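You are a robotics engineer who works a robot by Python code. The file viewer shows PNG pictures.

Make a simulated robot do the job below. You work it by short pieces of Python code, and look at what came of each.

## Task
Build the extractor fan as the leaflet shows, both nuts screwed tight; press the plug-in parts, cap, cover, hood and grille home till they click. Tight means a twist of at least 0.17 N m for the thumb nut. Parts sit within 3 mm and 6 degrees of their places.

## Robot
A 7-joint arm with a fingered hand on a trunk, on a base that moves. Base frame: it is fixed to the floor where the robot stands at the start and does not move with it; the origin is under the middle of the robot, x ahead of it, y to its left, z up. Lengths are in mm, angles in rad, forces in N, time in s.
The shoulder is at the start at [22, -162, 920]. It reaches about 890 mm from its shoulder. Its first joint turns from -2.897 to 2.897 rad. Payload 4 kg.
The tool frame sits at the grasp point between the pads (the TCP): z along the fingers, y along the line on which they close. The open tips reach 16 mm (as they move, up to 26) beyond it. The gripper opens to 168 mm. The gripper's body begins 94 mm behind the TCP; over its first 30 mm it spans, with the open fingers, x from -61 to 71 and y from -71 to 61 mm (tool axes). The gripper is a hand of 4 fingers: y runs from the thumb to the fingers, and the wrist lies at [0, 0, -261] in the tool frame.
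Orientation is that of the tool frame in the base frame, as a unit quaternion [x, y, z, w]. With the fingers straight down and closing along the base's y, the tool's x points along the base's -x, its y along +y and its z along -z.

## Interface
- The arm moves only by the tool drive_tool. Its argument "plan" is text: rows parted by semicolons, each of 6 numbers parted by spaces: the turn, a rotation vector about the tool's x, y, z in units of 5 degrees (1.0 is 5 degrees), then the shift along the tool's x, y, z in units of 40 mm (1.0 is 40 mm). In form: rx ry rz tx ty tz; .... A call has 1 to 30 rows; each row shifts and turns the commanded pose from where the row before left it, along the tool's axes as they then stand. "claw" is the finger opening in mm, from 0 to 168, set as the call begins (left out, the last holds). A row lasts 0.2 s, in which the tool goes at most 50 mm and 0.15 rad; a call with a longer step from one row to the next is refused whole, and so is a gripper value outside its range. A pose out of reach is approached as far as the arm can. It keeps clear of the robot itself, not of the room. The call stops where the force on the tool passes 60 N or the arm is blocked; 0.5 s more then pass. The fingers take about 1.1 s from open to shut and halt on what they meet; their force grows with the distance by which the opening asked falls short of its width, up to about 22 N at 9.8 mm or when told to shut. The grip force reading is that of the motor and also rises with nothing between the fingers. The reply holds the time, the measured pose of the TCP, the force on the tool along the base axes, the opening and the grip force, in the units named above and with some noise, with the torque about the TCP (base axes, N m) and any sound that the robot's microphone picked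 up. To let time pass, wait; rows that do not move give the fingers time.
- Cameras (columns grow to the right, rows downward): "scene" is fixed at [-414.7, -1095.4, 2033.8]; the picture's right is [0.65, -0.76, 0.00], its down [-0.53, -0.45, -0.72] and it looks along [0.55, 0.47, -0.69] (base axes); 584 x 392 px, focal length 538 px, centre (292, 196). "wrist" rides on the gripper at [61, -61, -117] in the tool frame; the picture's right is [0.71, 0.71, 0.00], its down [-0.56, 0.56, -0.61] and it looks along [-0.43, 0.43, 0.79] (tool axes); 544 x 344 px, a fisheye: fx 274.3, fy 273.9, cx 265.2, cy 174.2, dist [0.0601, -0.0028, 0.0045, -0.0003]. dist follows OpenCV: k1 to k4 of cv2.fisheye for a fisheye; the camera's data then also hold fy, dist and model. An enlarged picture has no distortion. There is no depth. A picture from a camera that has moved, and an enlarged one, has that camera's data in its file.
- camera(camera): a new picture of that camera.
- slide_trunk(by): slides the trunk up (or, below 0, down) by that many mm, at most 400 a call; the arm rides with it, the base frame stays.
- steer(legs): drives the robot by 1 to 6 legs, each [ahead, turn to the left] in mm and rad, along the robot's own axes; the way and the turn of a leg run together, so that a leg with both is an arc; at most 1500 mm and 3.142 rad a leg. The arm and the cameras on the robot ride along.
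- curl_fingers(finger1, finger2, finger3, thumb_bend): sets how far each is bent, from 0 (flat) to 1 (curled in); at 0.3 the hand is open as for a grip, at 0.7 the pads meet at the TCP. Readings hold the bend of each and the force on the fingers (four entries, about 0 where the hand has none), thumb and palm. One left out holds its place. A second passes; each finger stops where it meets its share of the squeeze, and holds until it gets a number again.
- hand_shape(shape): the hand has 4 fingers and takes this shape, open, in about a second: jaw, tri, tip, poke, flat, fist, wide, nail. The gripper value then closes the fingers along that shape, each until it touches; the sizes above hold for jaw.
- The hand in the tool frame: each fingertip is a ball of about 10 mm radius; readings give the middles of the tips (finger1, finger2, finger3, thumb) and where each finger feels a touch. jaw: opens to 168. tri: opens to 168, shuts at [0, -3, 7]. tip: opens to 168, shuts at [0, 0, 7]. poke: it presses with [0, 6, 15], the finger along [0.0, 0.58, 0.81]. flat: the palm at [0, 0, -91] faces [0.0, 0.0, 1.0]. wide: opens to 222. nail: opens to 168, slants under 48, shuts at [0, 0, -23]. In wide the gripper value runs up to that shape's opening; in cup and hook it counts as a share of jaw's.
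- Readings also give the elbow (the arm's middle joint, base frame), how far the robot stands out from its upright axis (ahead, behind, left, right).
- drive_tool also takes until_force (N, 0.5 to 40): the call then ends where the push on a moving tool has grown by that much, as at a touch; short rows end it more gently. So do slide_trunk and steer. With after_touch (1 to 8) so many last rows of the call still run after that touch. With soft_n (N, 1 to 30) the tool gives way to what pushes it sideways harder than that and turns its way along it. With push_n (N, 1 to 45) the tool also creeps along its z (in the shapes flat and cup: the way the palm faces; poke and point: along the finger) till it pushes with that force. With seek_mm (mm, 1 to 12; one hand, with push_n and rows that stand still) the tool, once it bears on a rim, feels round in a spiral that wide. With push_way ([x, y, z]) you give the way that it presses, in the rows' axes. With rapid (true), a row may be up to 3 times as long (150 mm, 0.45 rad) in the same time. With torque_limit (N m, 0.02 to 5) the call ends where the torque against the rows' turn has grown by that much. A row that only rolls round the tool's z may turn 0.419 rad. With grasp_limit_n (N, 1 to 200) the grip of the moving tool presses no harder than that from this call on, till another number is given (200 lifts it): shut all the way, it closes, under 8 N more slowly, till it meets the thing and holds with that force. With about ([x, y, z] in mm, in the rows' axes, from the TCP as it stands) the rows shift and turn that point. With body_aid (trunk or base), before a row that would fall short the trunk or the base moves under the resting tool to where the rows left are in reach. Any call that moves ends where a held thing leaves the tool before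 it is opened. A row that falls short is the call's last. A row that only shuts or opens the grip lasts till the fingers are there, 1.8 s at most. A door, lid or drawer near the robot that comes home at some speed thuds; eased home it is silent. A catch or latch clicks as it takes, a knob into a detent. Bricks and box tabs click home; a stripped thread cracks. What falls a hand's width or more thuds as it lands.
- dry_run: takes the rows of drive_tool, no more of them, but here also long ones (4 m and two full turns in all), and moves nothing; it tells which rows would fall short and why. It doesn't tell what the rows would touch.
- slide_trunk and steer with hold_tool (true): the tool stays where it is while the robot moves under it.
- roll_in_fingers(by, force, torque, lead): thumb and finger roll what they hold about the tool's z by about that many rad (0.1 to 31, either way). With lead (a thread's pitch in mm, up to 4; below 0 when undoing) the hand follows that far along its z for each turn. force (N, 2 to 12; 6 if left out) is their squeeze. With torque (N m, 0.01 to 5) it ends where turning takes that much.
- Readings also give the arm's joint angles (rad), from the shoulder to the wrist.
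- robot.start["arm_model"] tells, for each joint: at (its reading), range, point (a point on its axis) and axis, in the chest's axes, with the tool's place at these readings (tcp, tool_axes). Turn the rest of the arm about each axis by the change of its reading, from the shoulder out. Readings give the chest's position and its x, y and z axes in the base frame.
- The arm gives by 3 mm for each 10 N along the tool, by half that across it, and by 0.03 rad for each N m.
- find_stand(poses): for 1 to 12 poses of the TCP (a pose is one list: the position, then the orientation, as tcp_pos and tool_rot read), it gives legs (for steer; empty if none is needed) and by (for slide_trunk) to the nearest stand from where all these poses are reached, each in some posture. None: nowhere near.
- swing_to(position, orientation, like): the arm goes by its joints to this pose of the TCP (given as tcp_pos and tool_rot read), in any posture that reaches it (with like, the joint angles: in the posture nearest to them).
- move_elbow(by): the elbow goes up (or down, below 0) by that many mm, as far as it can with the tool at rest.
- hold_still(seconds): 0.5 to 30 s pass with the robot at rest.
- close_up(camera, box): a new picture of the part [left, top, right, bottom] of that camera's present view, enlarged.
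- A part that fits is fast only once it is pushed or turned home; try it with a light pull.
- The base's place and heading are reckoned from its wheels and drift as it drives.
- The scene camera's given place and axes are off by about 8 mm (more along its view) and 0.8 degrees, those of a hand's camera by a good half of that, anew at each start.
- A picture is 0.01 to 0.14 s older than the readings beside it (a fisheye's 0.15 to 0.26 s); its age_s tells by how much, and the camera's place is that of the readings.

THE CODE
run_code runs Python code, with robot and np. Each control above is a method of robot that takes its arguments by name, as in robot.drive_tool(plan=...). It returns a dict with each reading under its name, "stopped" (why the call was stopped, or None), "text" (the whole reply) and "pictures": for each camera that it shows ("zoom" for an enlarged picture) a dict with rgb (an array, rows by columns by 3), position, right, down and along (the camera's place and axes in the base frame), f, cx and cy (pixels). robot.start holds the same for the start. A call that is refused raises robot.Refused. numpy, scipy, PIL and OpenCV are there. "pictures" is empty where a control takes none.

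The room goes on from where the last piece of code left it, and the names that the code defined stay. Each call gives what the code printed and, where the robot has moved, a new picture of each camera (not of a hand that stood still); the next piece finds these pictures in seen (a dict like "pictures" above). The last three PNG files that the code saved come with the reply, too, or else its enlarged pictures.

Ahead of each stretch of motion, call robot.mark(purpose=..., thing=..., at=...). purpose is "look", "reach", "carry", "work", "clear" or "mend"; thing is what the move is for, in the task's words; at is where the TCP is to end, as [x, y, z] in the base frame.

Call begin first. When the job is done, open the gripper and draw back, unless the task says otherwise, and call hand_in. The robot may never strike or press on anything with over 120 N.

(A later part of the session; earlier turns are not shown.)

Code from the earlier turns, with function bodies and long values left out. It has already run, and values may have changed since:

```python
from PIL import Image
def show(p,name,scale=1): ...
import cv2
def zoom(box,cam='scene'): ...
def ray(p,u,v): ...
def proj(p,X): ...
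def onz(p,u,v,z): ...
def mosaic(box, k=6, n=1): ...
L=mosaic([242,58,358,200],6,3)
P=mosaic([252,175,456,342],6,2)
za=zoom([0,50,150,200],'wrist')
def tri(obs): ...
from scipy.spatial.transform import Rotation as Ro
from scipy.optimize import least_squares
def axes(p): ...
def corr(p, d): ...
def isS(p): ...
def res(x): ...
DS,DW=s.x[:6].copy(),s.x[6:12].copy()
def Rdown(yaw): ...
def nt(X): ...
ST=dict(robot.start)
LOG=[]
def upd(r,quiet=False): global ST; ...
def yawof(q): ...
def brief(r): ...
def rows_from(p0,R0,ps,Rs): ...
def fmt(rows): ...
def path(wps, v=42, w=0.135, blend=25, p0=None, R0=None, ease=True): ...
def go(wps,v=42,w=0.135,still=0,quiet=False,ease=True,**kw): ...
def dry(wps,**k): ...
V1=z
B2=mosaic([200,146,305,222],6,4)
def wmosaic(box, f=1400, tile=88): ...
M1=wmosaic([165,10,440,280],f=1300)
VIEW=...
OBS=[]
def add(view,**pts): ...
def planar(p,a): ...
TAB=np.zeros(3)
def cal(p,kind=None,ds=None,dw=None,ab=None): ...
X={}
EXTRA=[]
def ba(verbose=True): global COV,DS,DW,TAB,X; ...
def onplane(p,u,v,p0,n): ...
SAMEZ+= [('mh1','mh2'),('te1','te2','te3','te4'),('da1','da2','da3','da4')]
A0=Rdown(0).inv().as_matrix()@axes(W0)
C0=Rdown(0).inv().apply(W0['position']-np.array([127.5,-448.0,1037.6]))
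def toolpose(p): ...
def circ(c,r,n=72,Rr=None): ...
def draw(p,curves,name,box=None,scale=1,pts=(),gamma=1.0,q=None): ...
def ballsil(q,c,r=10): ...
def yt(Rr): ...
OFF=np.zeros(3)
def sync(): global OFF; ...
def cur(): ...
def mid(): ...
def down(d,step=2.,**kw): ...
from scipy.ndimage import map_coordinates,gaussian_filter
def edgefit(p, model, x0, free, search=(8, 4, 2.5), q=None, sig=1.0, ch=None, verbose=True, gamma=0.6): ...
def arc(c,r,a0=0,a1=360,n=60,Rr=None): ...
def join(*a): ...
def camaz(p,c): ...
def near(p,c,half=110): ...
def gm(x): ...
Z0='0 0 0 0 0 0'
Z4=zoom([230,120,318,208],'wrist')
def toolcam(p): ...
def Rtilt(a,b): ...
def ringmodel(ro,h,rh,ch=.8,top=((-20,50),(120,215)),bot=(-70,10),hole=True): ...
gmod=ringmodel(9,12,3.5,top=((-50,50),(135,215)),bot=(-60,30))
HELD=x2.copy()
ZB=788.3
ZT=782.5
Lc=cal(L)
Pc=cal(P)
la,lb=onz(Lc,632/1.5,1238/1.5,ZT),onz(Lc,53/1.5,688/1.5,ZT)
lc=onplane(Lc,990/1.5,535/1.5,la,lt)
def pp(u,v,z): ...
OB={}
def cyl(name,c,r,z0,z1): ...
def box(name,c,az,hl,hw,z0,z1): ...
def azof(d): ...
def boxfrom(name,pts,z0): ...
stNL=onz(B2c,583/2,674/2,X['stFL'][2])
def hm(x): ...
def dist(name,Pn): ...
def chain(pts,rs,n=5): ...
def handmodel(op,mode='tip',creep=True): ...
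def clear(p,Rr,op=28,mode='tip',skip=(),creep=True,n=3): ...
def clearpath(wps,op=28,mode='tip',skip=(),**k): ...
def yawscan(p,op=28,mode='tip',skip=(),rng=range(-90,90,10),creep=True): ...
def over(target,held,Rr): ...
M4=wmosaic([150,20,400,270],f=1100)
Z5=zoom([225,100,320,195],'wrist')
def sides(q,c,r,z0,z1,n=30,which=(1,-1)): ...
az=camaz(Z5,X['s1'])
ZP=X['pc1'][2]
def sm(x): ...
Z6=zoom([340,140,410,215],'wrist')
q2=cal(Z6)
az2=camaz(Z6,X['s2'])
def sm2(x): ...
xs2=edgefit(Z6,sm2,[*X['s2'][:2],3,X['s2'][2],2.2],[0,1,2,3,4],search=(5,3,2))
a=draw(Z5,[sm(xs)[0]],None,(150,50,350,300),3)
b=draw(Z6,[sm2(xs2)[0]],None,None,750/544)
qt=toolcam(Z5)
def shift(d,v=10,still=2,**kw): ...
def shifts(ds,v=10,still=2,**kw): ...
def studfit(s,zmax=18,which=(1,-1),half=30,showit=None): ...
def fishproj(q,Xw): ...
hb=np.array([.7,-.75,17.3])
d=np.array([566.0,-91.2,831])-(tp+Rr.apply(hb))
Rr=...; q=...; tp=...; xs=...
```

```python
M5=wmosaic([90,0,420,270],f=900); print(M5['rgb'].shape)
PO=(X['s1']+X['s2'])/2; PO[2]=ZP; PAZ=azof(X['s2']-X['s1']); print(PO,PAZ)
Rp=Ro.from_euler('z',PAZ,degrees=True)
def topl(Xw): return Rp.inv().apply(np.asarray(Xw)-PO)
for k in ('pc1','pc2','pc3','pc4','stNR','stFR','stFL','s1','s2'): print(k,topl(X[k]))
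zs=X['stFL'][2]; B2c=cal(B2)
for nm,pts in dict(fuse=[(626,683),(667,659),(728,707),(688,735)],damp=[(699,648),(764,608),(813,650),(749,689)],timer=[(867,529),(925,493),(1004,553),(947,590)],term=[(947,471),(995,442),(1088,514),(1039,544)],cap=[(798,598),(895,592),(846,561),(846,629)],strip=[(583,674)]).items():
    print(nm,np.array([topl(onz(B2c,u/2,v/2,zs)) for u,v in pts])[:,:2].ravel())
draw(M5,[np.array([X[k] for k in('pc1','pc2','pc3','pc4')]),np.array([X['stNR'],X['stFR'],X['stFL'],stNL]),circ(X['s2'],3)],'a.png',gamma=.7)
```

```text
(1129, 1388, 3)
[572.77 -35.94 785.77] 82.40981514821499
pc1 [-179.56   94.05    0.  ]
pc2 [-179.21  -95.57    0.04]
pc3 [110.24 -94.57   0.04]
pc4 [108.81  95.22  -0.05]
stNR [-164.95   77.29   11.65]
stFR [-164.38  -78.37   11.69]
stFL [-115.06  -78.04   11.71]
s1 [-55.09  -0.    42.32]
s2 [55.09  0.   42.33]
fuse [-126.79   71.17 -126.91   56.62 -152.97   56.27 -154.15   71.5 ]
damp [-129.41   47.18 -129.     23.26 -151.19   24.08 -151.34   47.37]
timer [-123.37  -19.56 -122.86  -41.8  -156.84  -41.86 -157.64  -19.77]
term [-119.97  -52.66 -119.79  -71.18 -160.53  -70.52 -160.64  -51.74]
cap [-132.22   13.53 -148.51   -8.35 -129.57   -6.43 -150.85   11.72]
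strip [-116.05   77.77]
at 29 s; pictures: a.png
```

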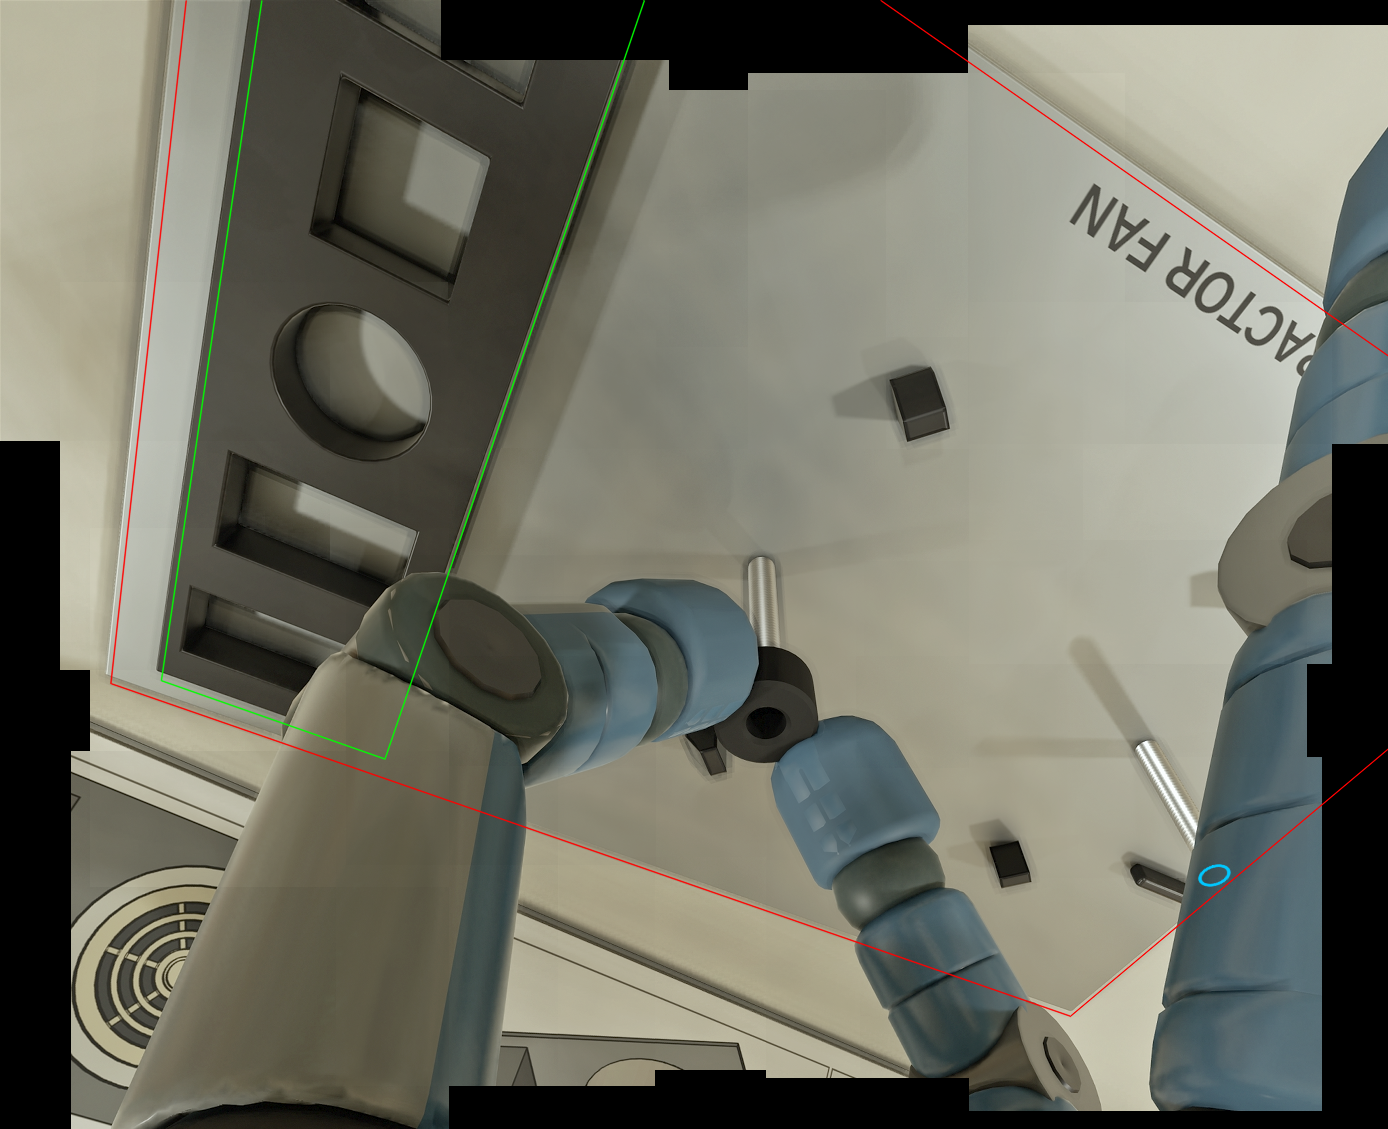

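```python
PM=dict(u0=-180,u1=110,v=95,su0=-165,su1=-115,sv=78,h=12,
 fv=64,fl=13.6,fw=7.6,dv=35.4,dl=11.6,dw=11.6,cv=2.6,cr=13.6,tv=-30.8,tl=17.6,tw=10.6,ev=-61.5,el=20.6,ew=8.6,sh=42)
def seg(a,b,step=3.,trim=2.):
    a=np.array(a,float);b=np.array(b,float);Ln=np.linalg.norm(b-a);d=(b-a)/Ln; n=max(3,int(round(Ln/step/4))*4) ; s=np.linspace(trim,Ln-trim,n); P_=a+s[:,None]*d; return P_,P_+d*.1
def seg_n(a,b,n,trim=1.5):
    a=np.array(a,float);b=np.array(b,float);Ln=np.linalg.norm(b-a);d=(b-a)/Ln; s=np.linspace(trim,Ln-trim,n); P_=a+s[:,None]*d; return P_,P_+d*.1
def rect(u0,u1,v0,v1,z,nu,nv,trim=1.5):
    c=[(u0,v0,z),(u1,v0,z),(u1,v1,z),(u0,v1,z)]; return join(*[seg_n(c[i],c[(i+1)%4],nu if i%2==0 else nv,trim) for i in range(4)])
def platemodel(m,cam,studs=(0,1),sockets='fdcte',stud_from=2):
    a=[rect(m['u0'],m['u1'],-m['v'],m['v'],0,70,50),rect(m['su0'],m['su1'],-m['sv'],m['sv'],m['h'],16,50)]
    for k in sockets:
        if k=='c': a.append(arc([-140,m['cv'],m['h']],m['cr'],n=40))
        else: a.append(rect(-140-m[k+'l'],-140+m[k+'l'],m[k+'v']-m[k+'w'],m[k+'v']+m[k+'w'],m['h'],12,8))
    for i in studs:
        c=np.array([(-55,55)[i],0.]); az=azof(cam[:2]-c)
        a+=[sides({'position':cam},c,3,stud_from,m['sh']-2,20),arc([*c,m['sh']],2,n=16)]
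        if stud_from<3: a.append(arc([*c,.6],3,az-70,az+70,16))
    return join(*a)
def handhide(p,Pw,op,mode='tip',grow=3,extra=None):
    # which world points are hidden by the hand in this wrist picture
    tp,Rr=toolpose(p); Hm_=handmodel(op,mode,True); Hm_=Hm_[Hm_[:,2]>-110]
    if extra is not None: Hm_=np.vstack([Hm_,extra])
    cpos=toolcam(p)['position']; D=Rr.inv().apply(Pw-tp)-cpos; Ln=np.linalg.norm(D,axis=1); D/=Ln[:,None]; C=Hm_[:,:3]-cpos
    t=D@C.T; d2=(C**2).sum(1)[None]-t**2; return ((d2<(Hm_[:,3]+grow)**2)&(t>0)&(t<Ln[:,None])).any(1)
def prep(p,gamma=.6,sig=1.):
    im=(p['rgb']/255.)**gamma; val=cv2.erode((p['rgb'].max(2)>0).astype(np.uint8),np.ones((15,15),np.uint8),borderValue=0)
    return np.stack([gaussian_filter(im[...,c],sig) for c in range(3)],-1),val
def findedges(pre,q,Pt,Pn,sr,soft=True):
    im,val=pre; z=(Pt-q['position'])@q['along']; uv=proj(q,Pt); tn=proj(q,Pn)-uv; tn/=np.linalg.norm(tn,axis=1)[:,None]; nr=np.stack([tn[:,1],-tn[:,0]],1)
    ok=(z>20)&(map_coordinates(val,[uv[:,1],uv[:,0]],order=0,cval=0)>0)
    s=np.arange(-sr,sr+.01,.25); pos=uv[:,None]+nr[:,None]*s[None,:,None]-.5
    g=np.linalg.norm(np.stack([map_coordinates(im[...,c],[pos[...,1]+.5*nr[:,1:2],pos[...,0]+.5*nr[:,0:1]],order=1)-map_coordinates(im[...,c],[pos[...,1]-.5*nr[:,1:2],pos[...,0]-.5*nr[:,0:1]],order=1) for c in range(3)],-1),axis=-1)
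    k=g.argmax(1); ok&=(k>0)&(k<len(s)-1)&(g.max(1)>.006); kk=np.clip(k,1,len(s)-2); i=np.arange(len(k)); a,b,c=g[i,kk-1],g[i,kk],g[i,kk+1]
    off=s[kk]+.25*np.clip(.5*(a-c)/(a-2*b+c-1e-12),-1,1); return uv+nr*off[:,None],nr,ok
def plate2w(x,Pl):  # x: shift(3), turn(3) of the plate about PIV
    return Ro.from_rotvec(x[3:6]).apply(Rp.apply(Pl)+PO-x[6:9])+x[6:9]+x[:3]
def platefit(p,op,kind=None,x0=None,search=(12,7,4,2.5),extra=None,hide=None,m=None,tiltsd=.004,ret=False,**kw):
    q=cal(p,kind); m=m or PM; pre=prep(p); piv=toolpose(p)[0] if not isS(p) else PO
    x=np.r_[np.zeros(6) if x0 is None else x0[:6],piv]; Pl,Pn=platemodel(m,topl(q['position']),**kw)
    vis=np.ones(len(Pl),bool) if isS(p) else ~handhide(p,plate2w(x,Pl),op,extra=extra)
    if hide is not None: vis&=~hide(Pl,topl(q['position']))
    for sr in search:
        E,nr,ok=findedges(pre,q,plate2w(x,Pl),plate2w(x,Pn),sr); ok&=vis
        f=lambda y:np.r_[((proj(q,plate2w(np.r_[y,piv],Pl[ok]))-E[ok])*nr[ok]).sum(1),y[3:5]/tiltsd]
        x[:6]=least_squares(f,x[:6],loss='cauchy',f_scale=max(sr/4,.7),x_scale=[1,1,1,.005,.005,.005]).x
    e=f(x[:6])[:-2]; print('plate: n',ok.sum(),'inl',(abs(e)<1).sum(),'med %.2f'%np.median(abs(e)),'shift',x[:3],'turn',np.degrees(x[3:6]))
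    return (x,q,E[ok],nr[ok],ok,Pl) if ret else x
views=[('M5',M5,14,'W'),('M4',M4,14,'W'),('M1',M1,164,'W'),('V1',V1,30,'A'),('B2',B2,0,'S')]
fits=[platefit(p,op,k,ret=True) for nm,p,op,k in views]
keys=list(PM)
for it in range(3):
    def f(y):
        m=dict(zip(keys,y[:len(keys)])); r=[(y[:len(keys)]-list(PM0.values()))/1.0]
        for i,(x,q,E,nr,ok,Pl) in enumerate(fits):
            xx=np.r_[y[len(keys)+6*i:len(keys)+6*i+6],x[6:]]; r+=[((proj(q,plate2w(xx,platemodel(m,topl(q['position']))[0][ok]))-E)*nr).sum(1),xx[3:5]/.004]
        return np.concatenate(r)
    if it==0: PM0=dict(PM)
    y=least_squares(f,np.r_[list(PM.values()),np.concatenate([a[0][:6] for a in fits])],loss='cauchy',f_scale=.8,x_scale='jac').x
    PM=dict(zip(keys,y[:len(keys)])); print({k:round(float(v),2) for k,v in PM.items()})
    fits=[platefit(p,op,k,x0=y[len(keys)+6*i:len(keys)+6*i+6],search=(4,2.5),ret=True) for i,(nm,p,op,k) in enumerate(views)]
x,q,E,nr,ok,Pl=fits[0]; draw(M5,[plate2w(x,Pl[ok])],'a.png',gamma=.7)
```

```text
plate: n 267 inl 197 med 0.41 shift [-1.68 -1.47 -0.26] turn [0.39 0.14 0.11]
plate: n 217 inl 148 med 0.69 shift [-0.7  -1.    1.07] turn [-0.07 -0.61  0.04]
plate: n 181 inl 131 med 0.31 shift [ 1.36 -1.41 -2.15] turn [0.34 0.01 0.24]
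plate: n 385 inl 270 med 0.54 shift [ 0.13 -3.01  7.73] turn [0.63 0.7  0.49]
plate: n 646 inl 566 med 0.42 shift [ 0.64  0.64 -0.9 ] turn [ 0.16 -0.16  0.16]
{'u0': -179.59, 'u1': 109.74, 'v': 94.95, 'su0': -164.82, 'su1': -115.04, 'sv': 78.07, 'h': 11.47, 'fv': 63.96, 'fl': 13.69, 'fw': 7.6, 'dv': 36.0, 'dl': 11.58, 'dw': 11.6, 'cv': 3.14, 'cr': 13.59, 'tv': -30.0, 'tl': 17.51, 'tw': 10.31, 'ev': -60.9, 'el': 20.27, 'ew': 8.47, 'sh': 41.49}
plate: n 280 inl 234 med 0.30 shift [-1.41 -1.19  0.29] turn [0.13 0.3  0.15]
plate: n 235 inl 165 med 0.56 shift [-0.09 -0.93  1.72] turn [-0.11 -0.26  0.18]
plate: n 178 inl 150 med 0.23 shift [0.17 1.07 4.26] turn [-0.49 -0.01  0.18]
plate: n 397 inl 288 med 0.42 shift [ 0.38 -2.87  9.31] turn [0.6  0.89 0.55]
plate: n 643 inl 610 med 0.22 shift [-2.61 -2.7   3.38] turn [0.02 0.02 0.22]
{'u0': -179.57, 'u1': 109.42, 'v': 94.75, 'su0': -164.82, 'su1': -115.01, 'sv': 77.96, 'h': 11.38, 'fv': 63.78, 'fl': 13.67, 'fw': 7.38, 'dv': 36.13, 'dl': 11.61, 'dw': 11.68, 'cv': 3.2, 'cr': 13.58, 'tv': -29.77, 'tl': 17.31, 'tw': 10.43, 'ev': -60.74, 'el': 20.28, 'ew': 8.4, 'sh': 42.01}
plate: n 298 inl 237 med 0.38 shift [-1.48 -1.23  0.24] turn [0.12 0.08 0.18]
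plate: n 247 inl 189 med 0.53 shift [-0.44 -0.86  1.87] turn [-0.15 -0.43  0.31]
plate: n 183 inl 152 med 0.26 shift [0.62 1.53 4.97] turn [-0.61  0.08  0.2 ]
plate: n 384 inl 277 med 0.44 shift [-0.16 -3.11 10.07] turn [0.67 0.88 0.61]
plate: n 643 inl 614 med 0.18 shift [-4.37 -4.44  5.67] turn [-0.05  0.01  0.2 ]
{'u0': -179.55, 'u1': 109.23, 'v': 94.66, 'su0': -164.83, 'su1': -114.99, 'sv': 77.85, 'h': 11.38, 'fv': 63.82, 'fl': 13.67, 'fw': 7.31, 'dv': 36.23, 'dl': 11.61, 'dw': 11.68, 'cv': 3.32, 'cr': 13.56, 'tv': -29.46, 'tl': 17.29, 'tw': 10.62, 'ev': -60.63, 'el': 20.28, 'ew': 8.39, 'sh': 42.16}
plate: n 297 inl 257 med 0.33 shift [-1.59 -1.16  0.28] turn [ 0.07 -0.07  0.24]
plate: n 234 inl 210 med 0.34 shift [-0.49 -0.86  1.92] turn [-0.13 -0.45  0.38]
plate: n 182 inl 148 med 0.27 shift [0.39 2.34 5.98] turn [-0.83  0.05  0.2 ]
plate: n 374 inl 277 med 0.41 shift [-0.31 -3.13 10.49] turn [0.68 0.9  0.65]
plate: n 644 inl 615 med 0.16 shift [-5.2  -5.27  6.75] turn [-0.06  0.    0.2 ]
at 29 s; pictures: a.png
```

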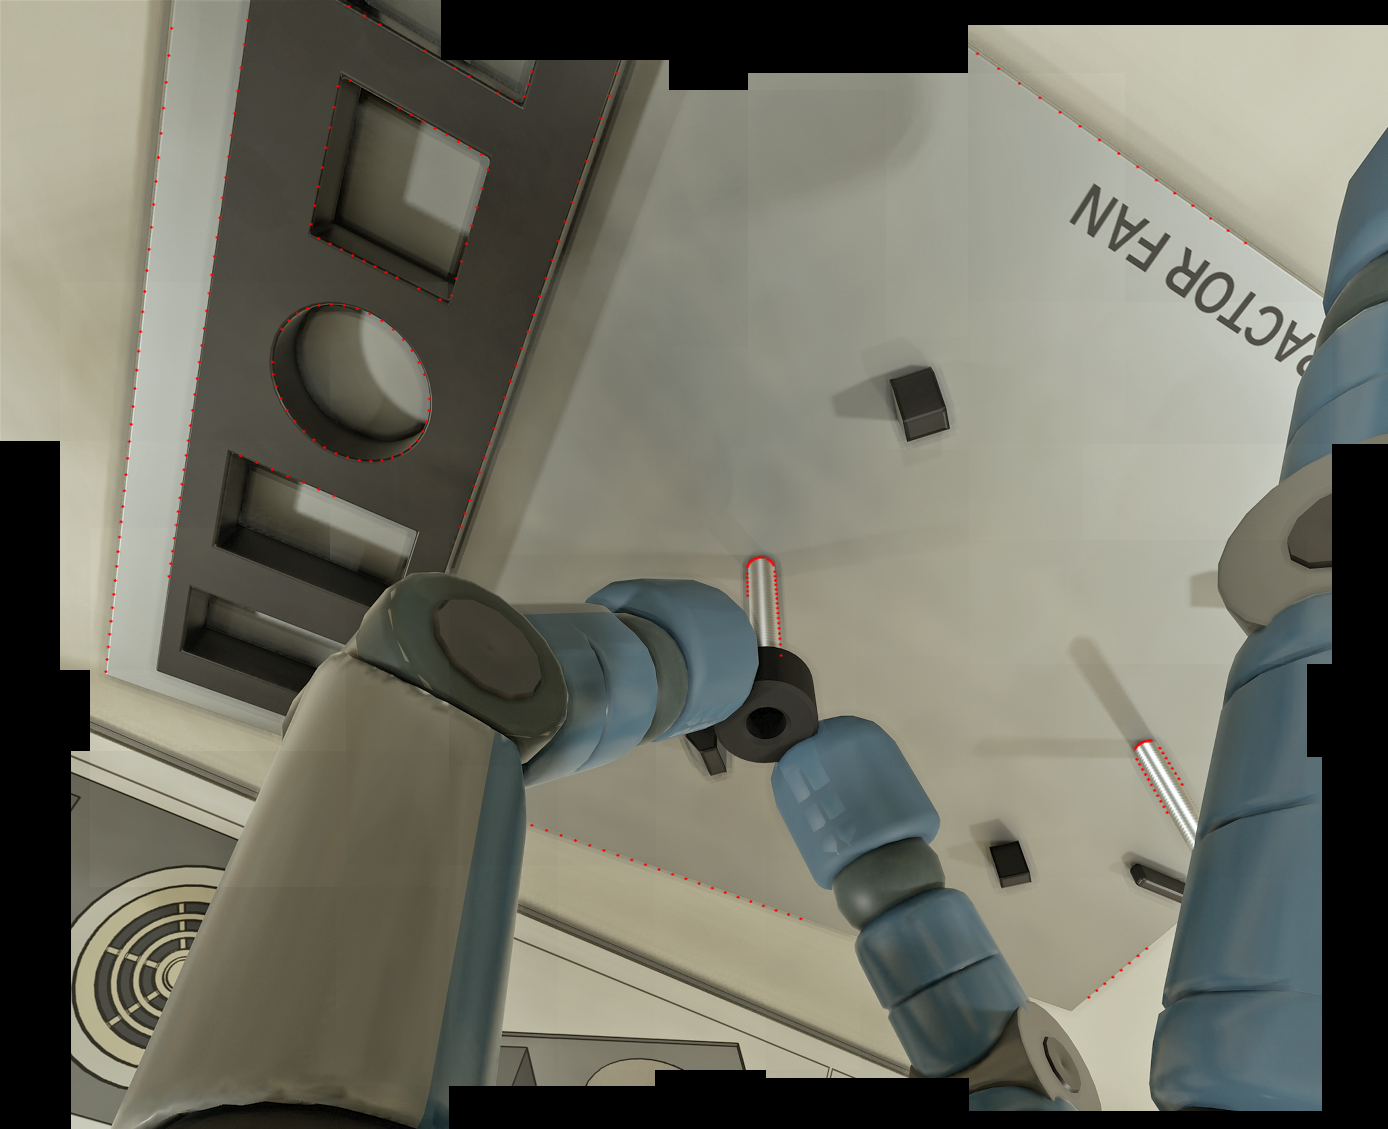

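```python
x=fits[0][0]; tp,Rr=toolpose(M5); d=plate2w(x,np.array([[-55,0,42.]]))[0]-(tp+Rr.apply(hb)); print(d)
def tcp(): return np.array(ST['tcp_pos'],float)
goal=tcp()+d+[0,0,.3]; print(goal)
r=shift(goal-tcp(),v=3,still=1); print(goal-tcp(),r['joint angles'])
```

```text
[-2.57 -0.53  0.04]
[566.93 -90.93 846.24]
t 30.3 tcp [567.4, -89.3, 847.0] yaw -24.8 tilt [-0.11  0.02] F [1.0, -0.3, 0.7] T [0.0, -0.01, -0.04] op 12.7 gf 5.4 ff [0.0, 6.2, 0.0, 0.0, 6.1, 0.0]  {'touch': [None, [-0.2, 9.8, 7.5], None, [0.4, -7.9, 6.8]], "joints allow a turn about the tool's z of": [3.316, -2.443]}
[-0.47 -1.63 -0.76] [0.984, -1.89, 0.873, 0.953, -0.014, 1.318, -0.426]
at 30 s; pictures: scene, wrist
```

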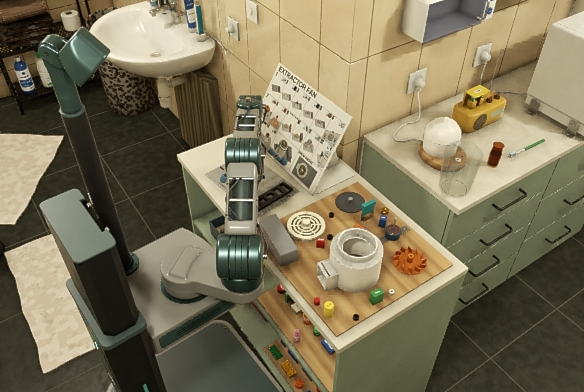

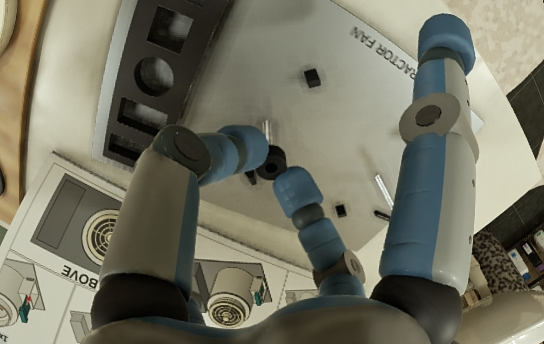

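```python
def look(op,tgt,held,name=None,box=(90,0,420,270),**kw):
    M=wmosaic(list(box),f=900); x,q,E,nr,ok,Pl=platefit(M,op,ret=True,**kw); tp,Rr=toolpose(M)
    d=plate2w(x,np.array([tgt],float))[0]-(tp+Rr.apply(held)); print('to go',d,'| true tcp',tp-x[:3],'reading',tcp(),'tilt cam',yt(Rr))
    if name: draw(M,[plate2w(x,Pl[ok])],name,gamma=.7)
    return d,M,x
d,M,x=look(14,[-55,0,42],hb)
```

```text
plate: n 299 inl 255 med 0.31 shift [-0.65 -1.77  2.27] turn [-0.01 -0.1   0.26]
to go [-0.07 -1.86 -0.89] | true tcp [566.65 -88.25 845.96] reading [567.4 -89.3 847. ] tilt cam (np.float64(-24.82), array([-0.29,  0.08]))
at 30 s; pictures: 245_zoom.png, 246_zoom.png, 247_zoom.png
```

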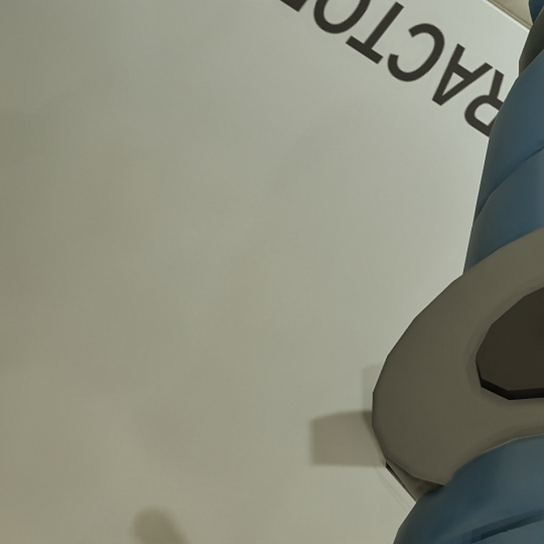

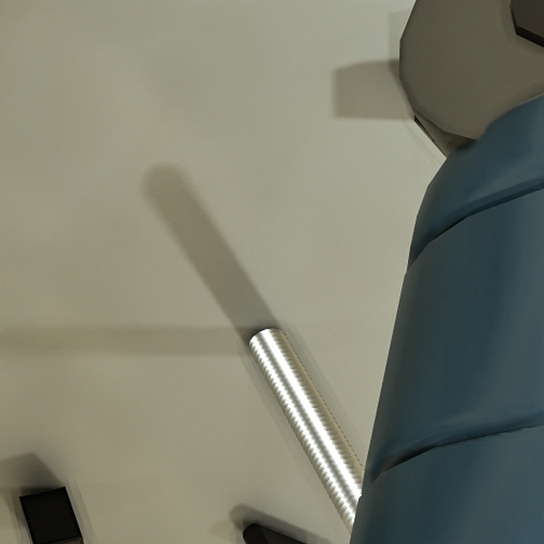

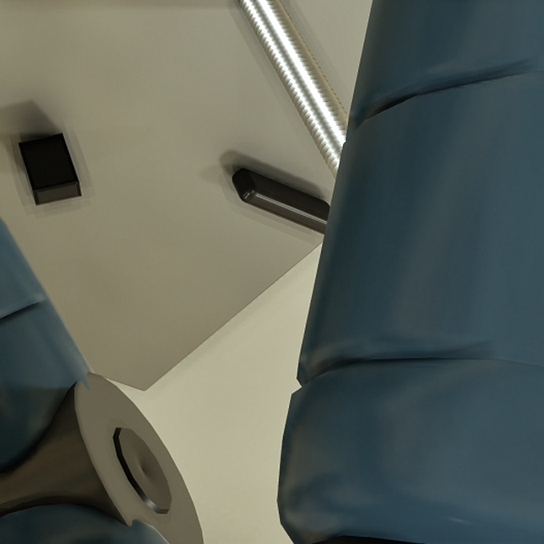

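```python
OFF=np.zeros(3)
goal=tcp()+d
r=shift([d[0],d[1],0],v=3,still=1); print(goal-tcp())
e=goal-tcp()
if np.hypot(*e[:2])>.8: r=shift([e[0]*.7,e[1]*.7,0],v=3,still=1); print(goal-tcp())
r=down(9,1.5,until_force=3); print(goal-tcp())
Z=zoom([225,100,320,195],'wrist'); draw(Z,[],'a.png',None,1.3,gamma=.6)
```

```text
t 31.2 tcp [567.1, -93.2, 847.1] yaw -24.8 tilt [-0.11  0.02] F [-0.3, 0.2, 0.0] T [-0.04, 0.05, 0.04] op 12.7 gf 5.8 ff [0.1, 6.1, 0.0, 0.0, 6.1, 0.1]  {'touch': [None, [0.7, 8.9, 7.8], None, [-0.1, -7.4, 8.1]], "joints allow a turn about the tool's z of": [3.316, -2.443]}
[ 0.23  2.04 -0.99]
t 31.9 tcp [567.2, -90.8, 847.7] yaw -24.8 tilt [-0.11  0.02] F [0.3, -1.1, -0.7] T [0.01, 0.01, -0.01] op 12.7 gf 5.5 ff [0.1, 6.1, 0.0, 0.0, 6.1, 0.1]  {'touch': [None, [0.0, 8.7, 6.6], None, [-0.3, -7.5, 6.4]], "joints allow a turn about the tool's z of": [3.316, -2.618]}
[ 0.13 -0.36 -1.59]
t 33.5 tcp [565.6, -91.1, 837.2] yaw -24.8 tilt [-0.11  0.02] F [-1.4, 0.2, 0.0] T [-0.02, -0.01, 0.04] op 12.7 gf 6.3 ff [0.0, 6.1, 0.0, 0.0, 6.1, 0.0]  {'touch': [None, [0.3, 8.9, 6.9], None, [0.3, -8.2, 7.4]], "joints allow a turn about the tool's z of": [3.316, -2.443]}
[ 1.73 -0.06  8.91]
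at 34 s; pictures: scene, wrist, a.png
```

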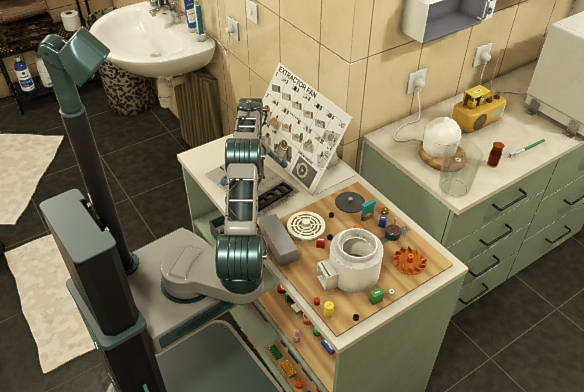

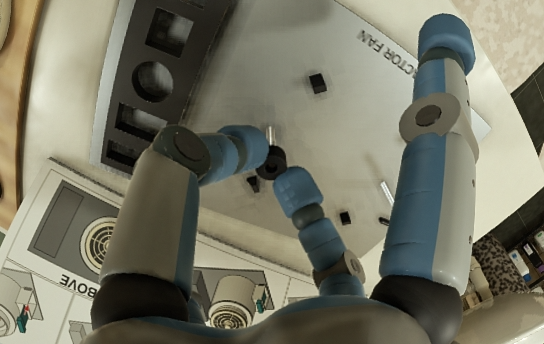

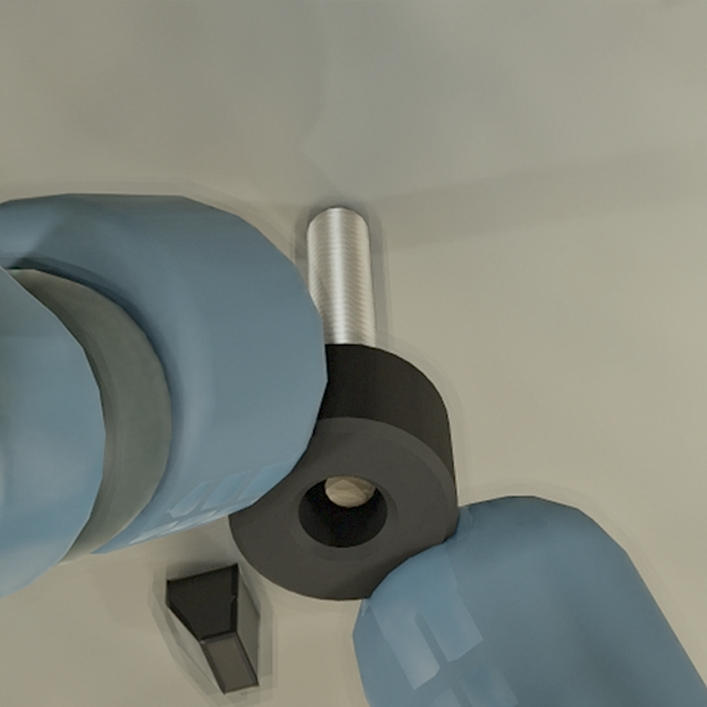

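```python
r=down(30,4,until_force=4)
robot.mark(purpose='clear',thing='rubber grommet',at=[566,-91,870])
r=upd(robot.drive_tool(plan=Z0,claw=28,grasp_limit_n=200)); print(r['fingertips'],r['bend'])
Z=zoom([225,100,320,195],'wrist'); draw(Z,[],'a.png',None,1.3,gamma=.6)
def renom(p,st):
    Rr=Ro.from_quat(st['tool_rot']); A=Rr.as_matrix()@A0; q=dict(p); q.update(position=np.array(st['tcp_pos'])+Rr.apply(C0),right=A[:,0],down=A[:,1],along=A[:,2]); return q
print([(i,l.get('time_s'),l.get('tcp_pos')) for i,l in enumerate(LOG)])
```

```text
t 35.5 tcp [565.7, -91.0, 807.1] yaw -24.8 tilt [-0.11  0.02] F [-0.4, -0.2, 0.2] T [0.0, 0.03, 0.0] op 12.3 gf 5.8 ff [0.0, 6.1, 0.1, 0.0, 6.1, 0.1]  {'touch': [None, [-0.3, 9.1, 7.4], None, [0.6, -8.4, 7.0]], "joints allow a turn about the tool's z of": [3.316, -2.443]}
t 36.8 tcp [565.6, -90.9, 807.4] yaw -24.8 tilt [-0.11  0.02] F [0.8, -0.1, 0.3] T [0.01, -0.01, -0.01] op 28.5 gf 0.0 ff [0.0, 0.1, 0.0, 0.0, 0.1, 0.0]  {'mean force': [0.1, -0.13, 0.12], "joints allow a turn about the tool's z of": [3.316, -2.443]}
[[121.6, 0.6, -9.9], [0.2, 24.1, 6.7], [-123.4, -0.3, -11.0], [0.0, -24.4, 7.0]] [0.08, 0.63, 0.06, 0.63]
[(0, 0.9, [127.5, -448.0, 1037.6]), (1, 4.3, [397.5, -1.3, 1039.9]), (2, 13.9, [447.4, -335.8, 1040.2]), (3, 14.8, [447.3, -335.7, 1040.3]), (4, 16.9, [628.5, -345.5, 863.7]), (5, 17.4, [628.4, -345.2, 863.8]), (6, 18.7, [628.8, -347.2, 817.9]), (7, 21.3, [630.6, -345.5, 805.8]), (8, 22.4, [629.4, -345.9, 805.9]), (9, 23.9, [629.3, -346.5, 829.2]), (10, 26.5, [563.2, -88.3, 865.7]), (11, 27.9, [569.5, -90.5, 845.8]), (12, 28.4, [569.5, -90.5, 845.9]), (13, 28.9, [569.5, -90.4, 845.9]), (14, 29.4, [569.5, -90.4, 845.9]), (15, 30.3, [567.4, -89.3, 847.0]), (16, 31.2, [567.1, -93.2, 847.1]), (17, 31.9, [567.2, -90.8, 847.7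]), (18, 33.5, [565.6, -91.1, 837.2]), (19, 35.5, [565.7, -91.0, 807.1]), (20, 36.8, [565.6, -90.9, 807.4])]
at 37 s; pictures: scene, wrist, a.png
```

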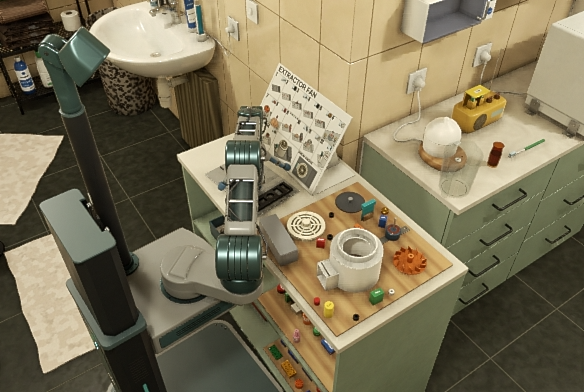

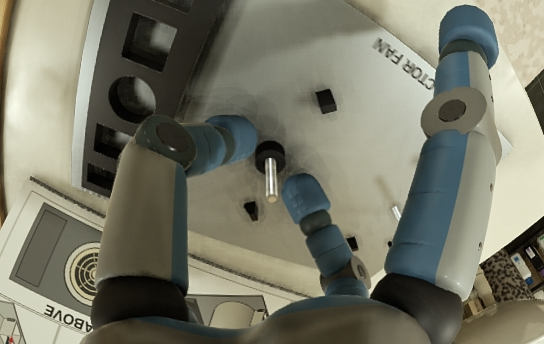

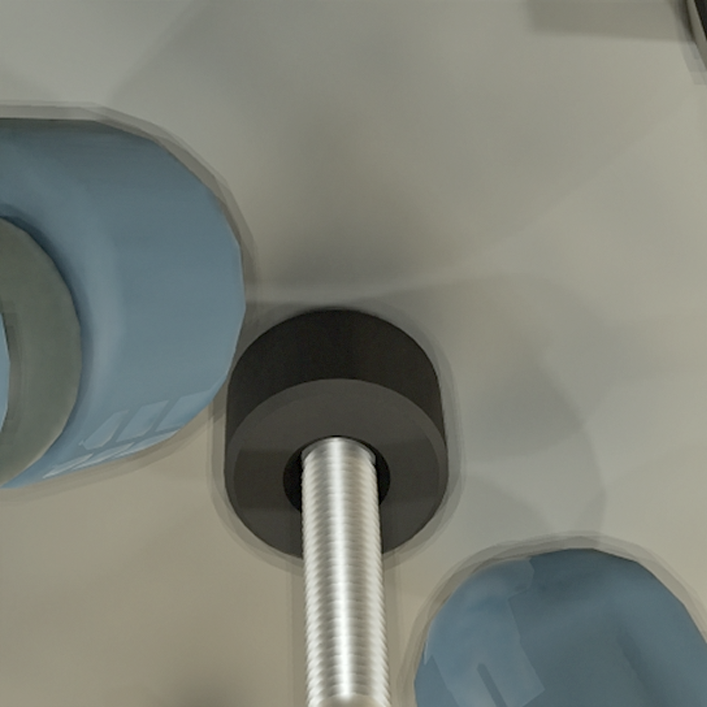

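```python
_zoom=zoom
def zoom(box,cam='scene'):
    z=_zoom([float(b) for b in box],cam); return renom(z,ST) if cam=='wrist' else z
def wpic(): return renom(robot.camera(camera='wrist')['pictures']['wrist'],ST)
def sync(): return cur()
for nm,i in dict(M1=3,M2=4,M2b=4,M3=7,M4=10).items(): VIEW[nm]=(renom(VIEW[nm][0],LOG[i]),'W',1)
VIEW['M5']=(renom(M5,LOG[14]),'W',1); add('M5',pc3=(1071,1010),pc2=(106,674),stFR=(157,671))
add('M5',txt=(1093,184)); add('M4',txt=(905,78)); add('V1',txt=(437,335))
M6=wmosaic([60,60,420,260],f=700); VIEW['M6']=(M6,'W',1); show(M6,'a.png')
import inspect
def ba(verbose=True):
    global DS,DW,TAB,X,COV
    names=sorted({o[0] for o in OBS}); ix={k:i for i,k in enumerate(names)}
    X0=np.array([X[k] if k in X else tri([(cal(VIEW[v][0],VIEW[v][1]),a,b) for kk,v,a,b in OBS if kk==k])[0] for k in names])
    byv={v:[o for o in OBS if o[1]==v] for v in VIEW}; byv={v:o for v,o in byv.items() if o}
    poses=sorted({tuple(VIEW[v][0]['position']) for v in byv if VIEW[v][1]!='S'})
    sg=np.array([[.3,.3,.3,.001,.001,.001]]*len(poses)); sg[poses.index(tuple(V1['position']))]*=8; sg[poses.index(tuple(za['position']))]*=3
    def res(x,det=False):
        ds,dw,ab=x[:6],x[6:12],x[12:15];Xs=x[15:15+3*len(names)].reshape(-1,3);dp=x[15+3*len(names):].reshape(-1,6);r=[];D=[]
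        for v,os in byv.items():
            p,kind,sc=VIEW[v];q=cal(p,kind,ds,dw,ab)
            if kind!='S': q=corr(q,dp[poses.index(tuple(p['position']))])
            e=(proj(q,Xs[[ix[o[0]] for o in os]])-np.array([o[2:] for o in os]))*sc/1.5; r.append(e.ravel()); D+=[(v,o[0],ee) for o,ee in zip(os,e)]
        r.append(ds/[8,8,15,.012,.012,.012]);r.append(dw/[4,4,6,.008,.008,.008]);r.append(ab/[20,20,.03]); r.append((dp/sg).ravel())
        r.append([Xs[ix[k],2]/2.5 for k in('fa','fb','fc')])
        for g in SAMEZ:
            z=np.array([Xs[ix[k],2] for k in g if k in ix]); r.append((z-z.mean())/.2)
        for fn in EXTRA: r.append(np.atleast_1d(fn(lambda k:Xs[ix[k]],dw)))
        return D if det else np.concatenate(r)
    s=least_squares(res,np.r_[DS,DW,TAB,X0.ravel(),np.zeros(6*len(poses))],x_scale='jac',loss='soft_l1')
    DS,DW,TAB=s.x[:6],s.x[6:12],s.x[12:15]; X.update(zip(names,s.x[15:15+3*len(names)].reshape(-1,3)))
    sd=np.sqrt(np.diag(np.linalg.inv(s.jac.T@s.jac)))
    print('cost',s.cost,'DS',DS[:3],np.degrees(DS[3:]),'DW',DW[:3],np.degrees(DW[3:]),'+-',sd[6:9],np.degrees(sd[9:12]),'TAB',TAB[:2],np.degrees(TAB[2]))
    print('bad',[(v,k,e*1.5) for v,k,e in res(s.x,True) if np.abs(e).max()>2])
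    print('pose fix',s.x[15+3*len(names):].reshape(-1,6)*[1,1,1,57.3,57.3,57.3])
    if verbose:
        for k in names: print(k,X[k],end=' | ')
EXTRA[:]=[lambda g,dw:(g('g2')[2]-12-(805.8-18.7))/.3]
ba()
```

```text
cost 45.693592135955285 DS [-7.23 -7.15  6.45] [ 0.86 -0.05 -0.13] DW [-1.57 -3.48 -4.67] [0.29 0.13 0.28] +- [1.06 1.06 0.79] [0.1  0.13 0.14] TAB [ 2.26 -3.13] -0.0017895167762895057
bad [('P', 'cov2', array([ 1.64, -4.31])), ('P', 'da4', array([-0. ,  3.5])), ('M1', 'da1', array([1.18, 5.37]))]
pose fix [[-0.31  0.31 -0.47 -0.1   0.06  0.17]
 [ 0.11 -0.88 -2.12  0.17 -0.05  0.08]
 [ 0.05 -0.14  0.24  0.03  0.02 -0.02]
 [-0.15 -0.06  0.01  0.01 -0.02 -0.01]
 [ 0.37  0.05  0.04 -0.02  0.06  0.02]
 [ 0.04  0.19 -0.43 -0.03 -0.04 -0.01]
 [-0.2  -0.06  0.07  0.01 -0.01  0.  ]]
bc1 [ 268.66 -664.7   785.9 ] | bc2 [ 692.05 -781.33  785.9 ] | bc3 [ 811.68 -348.31  785.87] | cap [ 316.25 -559.77  804.95] | capac [ 307.72 -607.07  831.48] | cov [ 349.41 -397.17  839.04] | cov2 [ 400.87 -419.75  839.11] | cov3 [ 468.79 -271.81  839.1 ] | cov4 [ 417.72 -247.43  839.06] | da1 [ 683.02 -544.14  821.44] | da2 [ 676.3  -524.8   821.45] | da3 [ 695.19 -517.82  821.52] | da4 [ 702.79 -537.1   821.52] | fa [ 296.4  -286.61   -0.29] | fb [415.8  139.82   0.07] | fc [533.5  565.56  -0.25] | fk [ 706.25 -391.71  807.45] | g1 [ 346.18 -672.23  799.13] | g2 [ 631.07 -342.13  799.1 ] | g3 [ 614.25 -383.02  799.15] | g4 [ 534.39 -439.01  799.14] | gk [ 520.18 -352.54  819.28] | hub [ 615.05 -677.38  815.16] | led [  77.05 -162.95  247.69] | mh1 [ 723.04 -597.13  790.35] | mh2 [ 618.19 -563.28  790.31] | n2 [ 565.62 -471.54  798.17] | pc1 [ 456.92 -199.53  785.78] | pc2 [ 644.35 -223.64  785.79] | pc3 [680.94  63.38 785.83] | pc4 [493.08  86.78 785.81] | s1 [566.04 -88.27 828.17]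 | s2 [580.16  20.85 828.21] | sc1 [ 205.5  -195.95  252.42] | sc2 [220.75 180.74 252.43] | sh1 [ 709.12 -475.36  856.55] | sh2 [ 705.6  -487.75  856.57] | sh3 [ 657.5  -473.75  856.58] | sh4 [ 661.3  -462.01  856.62] | shaft [ 670.71 -580.08  868.76] | stFL [ 635.59 -157.78  797.07] | stFR [ 629.53 -206.74  797.07] | stNR [ 475.53 -187.2   797.03] | te1 [ 597.41 -515.07  816.88] | te2 [ 604.68 -476.9   816.92] | te3 [ 619.11 -480.41  816.87] | te4 [ 611.88 -518.23  816.87] | txt [479.99 -60.63 785.9 ] |
at 37 s; pictures: a.png
```

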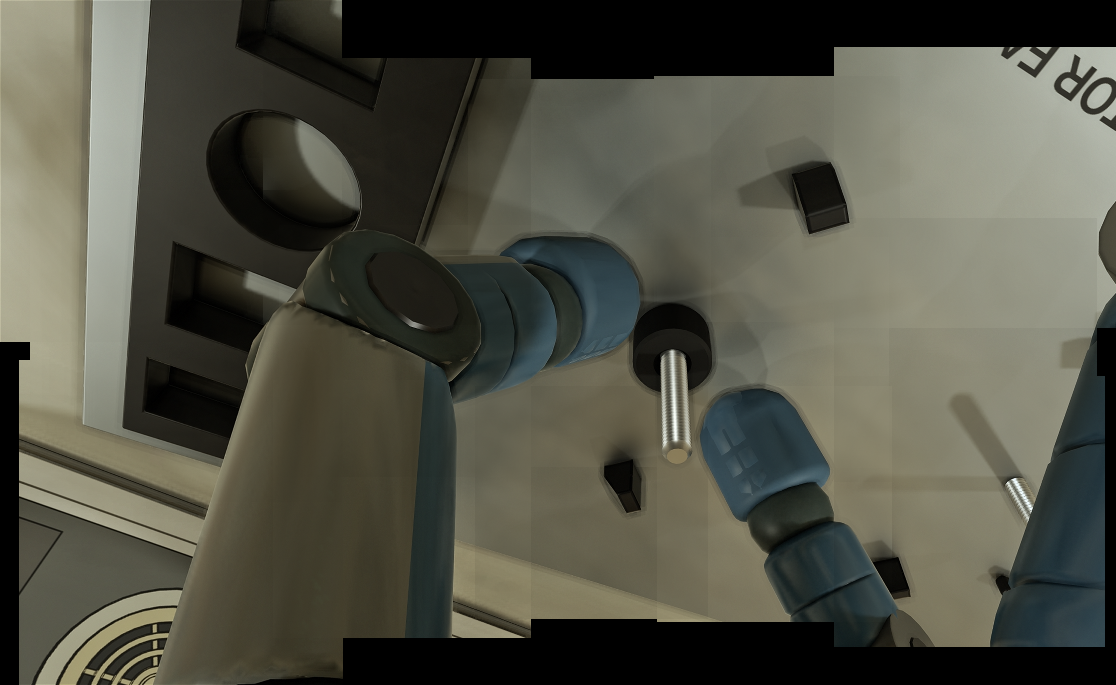

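```python
add('M6',s1=(676,455),pc2=(84,424),stFR=(124,429))
uvH=proj(toolcam(Z4),np.array([0,0,0.]))*0+np.array([506/2,607/2])
def pinchcon(g,dw):
    q=dict(Z4); q.update(position=C0.copy(),right=A0[:,0],down=A0[:,1],along=A0[:,2]); q=corr(q,dw)
    c=onplane(q,*uvH,np.array([0,0,6.3]),np.array([0,0,1.])); return (c[:2]-[.0,.5])/[.6,.4]
EXTRA.append(pinchcon); ba(False)
for k in ('g2','g3','g4','s1','s2','pc1','n2'): print(k,X[k])
x=edgefit(Z4,gmod,[0,.5,6,0,0],[0,1,2,3,4],search=(8,5,3),q=toolcam(Z4))
def relayout():
    global ZB,ZP,ZT,PO,PAZ,Rp,la,lb,lc,Pc,Lc
    ZB=X['g2'][2]-12; ZP=X['pc1'][2]; PO=(X['s1']+X['s2'])/2; PO[2]=ZP; PAZ=azof(X['s2']-X['s1']); Rp=Ro.from_euler('z',PAZ,degrees=True)
    Pc=cal(P); Lc=cal(L)
relayout(); print(ZB,ZP,PO,PAZ)
dd=X['g3']-np.r_[OB['g3'][1],X['g3'][2]]; print(dd)
for k,o in OB.items(): o[1][:]+=dd[:2]
la=la+dd; lb=lb+dd
cyl('gA',X['s1'],9,ZP,ZP+12)
yawscan([*X['g3'][:2],ZB+18.5],28,skip=('g3',),rng=range(-90,90,5))
yawscan([*X['s2'][:2],807],28,skip=('s2',),rng=range(-90,90,10))
```

```text
cost 51.93784903133058 DS [-6.91 -7.22  6.68] [ 0.85 -0.03 -0.14] DW [-2.7  -3.39 -4.43] [0.28 0.1  0.33] +- [0.59 0.5  0.8 ] [0.09 0.12 0.11] TAB [ 1.51 -3.32] -0.07115361138697925
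bad [('P', 'cov2', array([ 1.57, -4.32])), ('P', 'da4', array([0.03, 3.47])), ('M1', 'da1', array([1.21, 5.34]))]
pose fix [[-0.24  0.21 -0.51 -0.08  0.07  0.12]
 [ 0.62 -0.38 -1.49  0.15 -0.01  0.03]
 [ 0.14 -0.02  0.47  0.    0.05 -0.01]
 [-0.22 -0.22  0.01  0.03 -0.03 -0.01]
 [ 0.22  1.23  0.04 -0.03  0.02 -0.01]
 [ 0.26 -0.11 -0.03  0.01  0.04  0.03]
 [ 0.    0.11 -0.68 -0.02 -0.06 -0.  ]
 [-0.28 -0.11  0.06  0.02 -0.02  0.  ]]
g2 [ 631.05 -343.44  799.09]
g3 [ 614.15 -384.3   799.13]
g4 [ 534.2  -440.2   799.11]
s1 [566.11 -89.85 827.91]
s2 [580.7   19.56 827.97]
pc1 [ 456.98 -200.7   785.66]
n2 [ 565.42 -472.84  798.06]
edges 125 / 130 inl 121 med 0.15 [ 0.61  0.37  5.72 -1.3   0.21]
787.0885793964486 785.6595086151309 [573.4  -35.14 785.66] 82.40358758132037
[1.61 1.82 0.  ]
[(-90, -13.5, 'term'), (-85, -9.0, 'term'), (-80, -0.7, 'term'), (-75, 3.6, 'shutter'), (-70, -4.3, 'shutter'), (-65, -12.4, 'shutter'), (-60, -14.8, 'shutter'), (-55, -14.5, 'shutter'), (-50, -14.2, 'shutter'), (-45, -11.7, 'grille'), (-40, -11.7, 'grille'), (-35, -11.7, 'grille'), (-30, -11.7, 'grille'), (-25, -12.7, 'gk'), (-20, -13.5, 'gk'), (-15, -13.5, 'gk'), (-10, -11.7, 'grille'), (-5, -11.7, 'grille'), (0, -11.7, 'grille'), (5, -11.7, 'grille'), (10, -11.7, 'grille'), (15, -11.7, 'grille'), (20, -7.3, 'fuse'), (25, -8.7, 'fuse'), (30, -8.2, 'fuse'), (35, -8.2, 'g4'), (40, -7.2, 'g4'), (45, -1.2, 'g4'), (50, -3.0, 'n2'), (55, -8.9, 'leaflet'), (60, -12.1, 'leaflet'), (65, -7.7, 'n2'), (70, -5.8, 'n2'), (75, -2.3, 'grille'), (80, -8.0, 'term'), (85, -14.0, 'term')]
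[(-90, -2.2, 's1'), (-80, 0.2, 'lug1'), (-70, -3.8, 'lug1'), (-60, 6.5, 'lug1'), (-50, 13.0, 'lug3'), (-40, 17.2, 'lug3'), (-30, 21.5, 'lug3'), (-20, 25.8, 'lug3'), (-10, 26.6, 'leaflet'), (0, 28.0, 'lug0'), (10, 23.7, 'lug0'), (20, 19.4, 'lug0'), (30, 15.1, 'lug0'), (40, 11.0, 'lug0'), (50, 0.3, 'lug2'), (60, -3.8, 'lug2'), (70, 3.3, 'lug0'), (80, -9.6, 's1')]
at 37 s; pictures: none, as the robot has not moved
```

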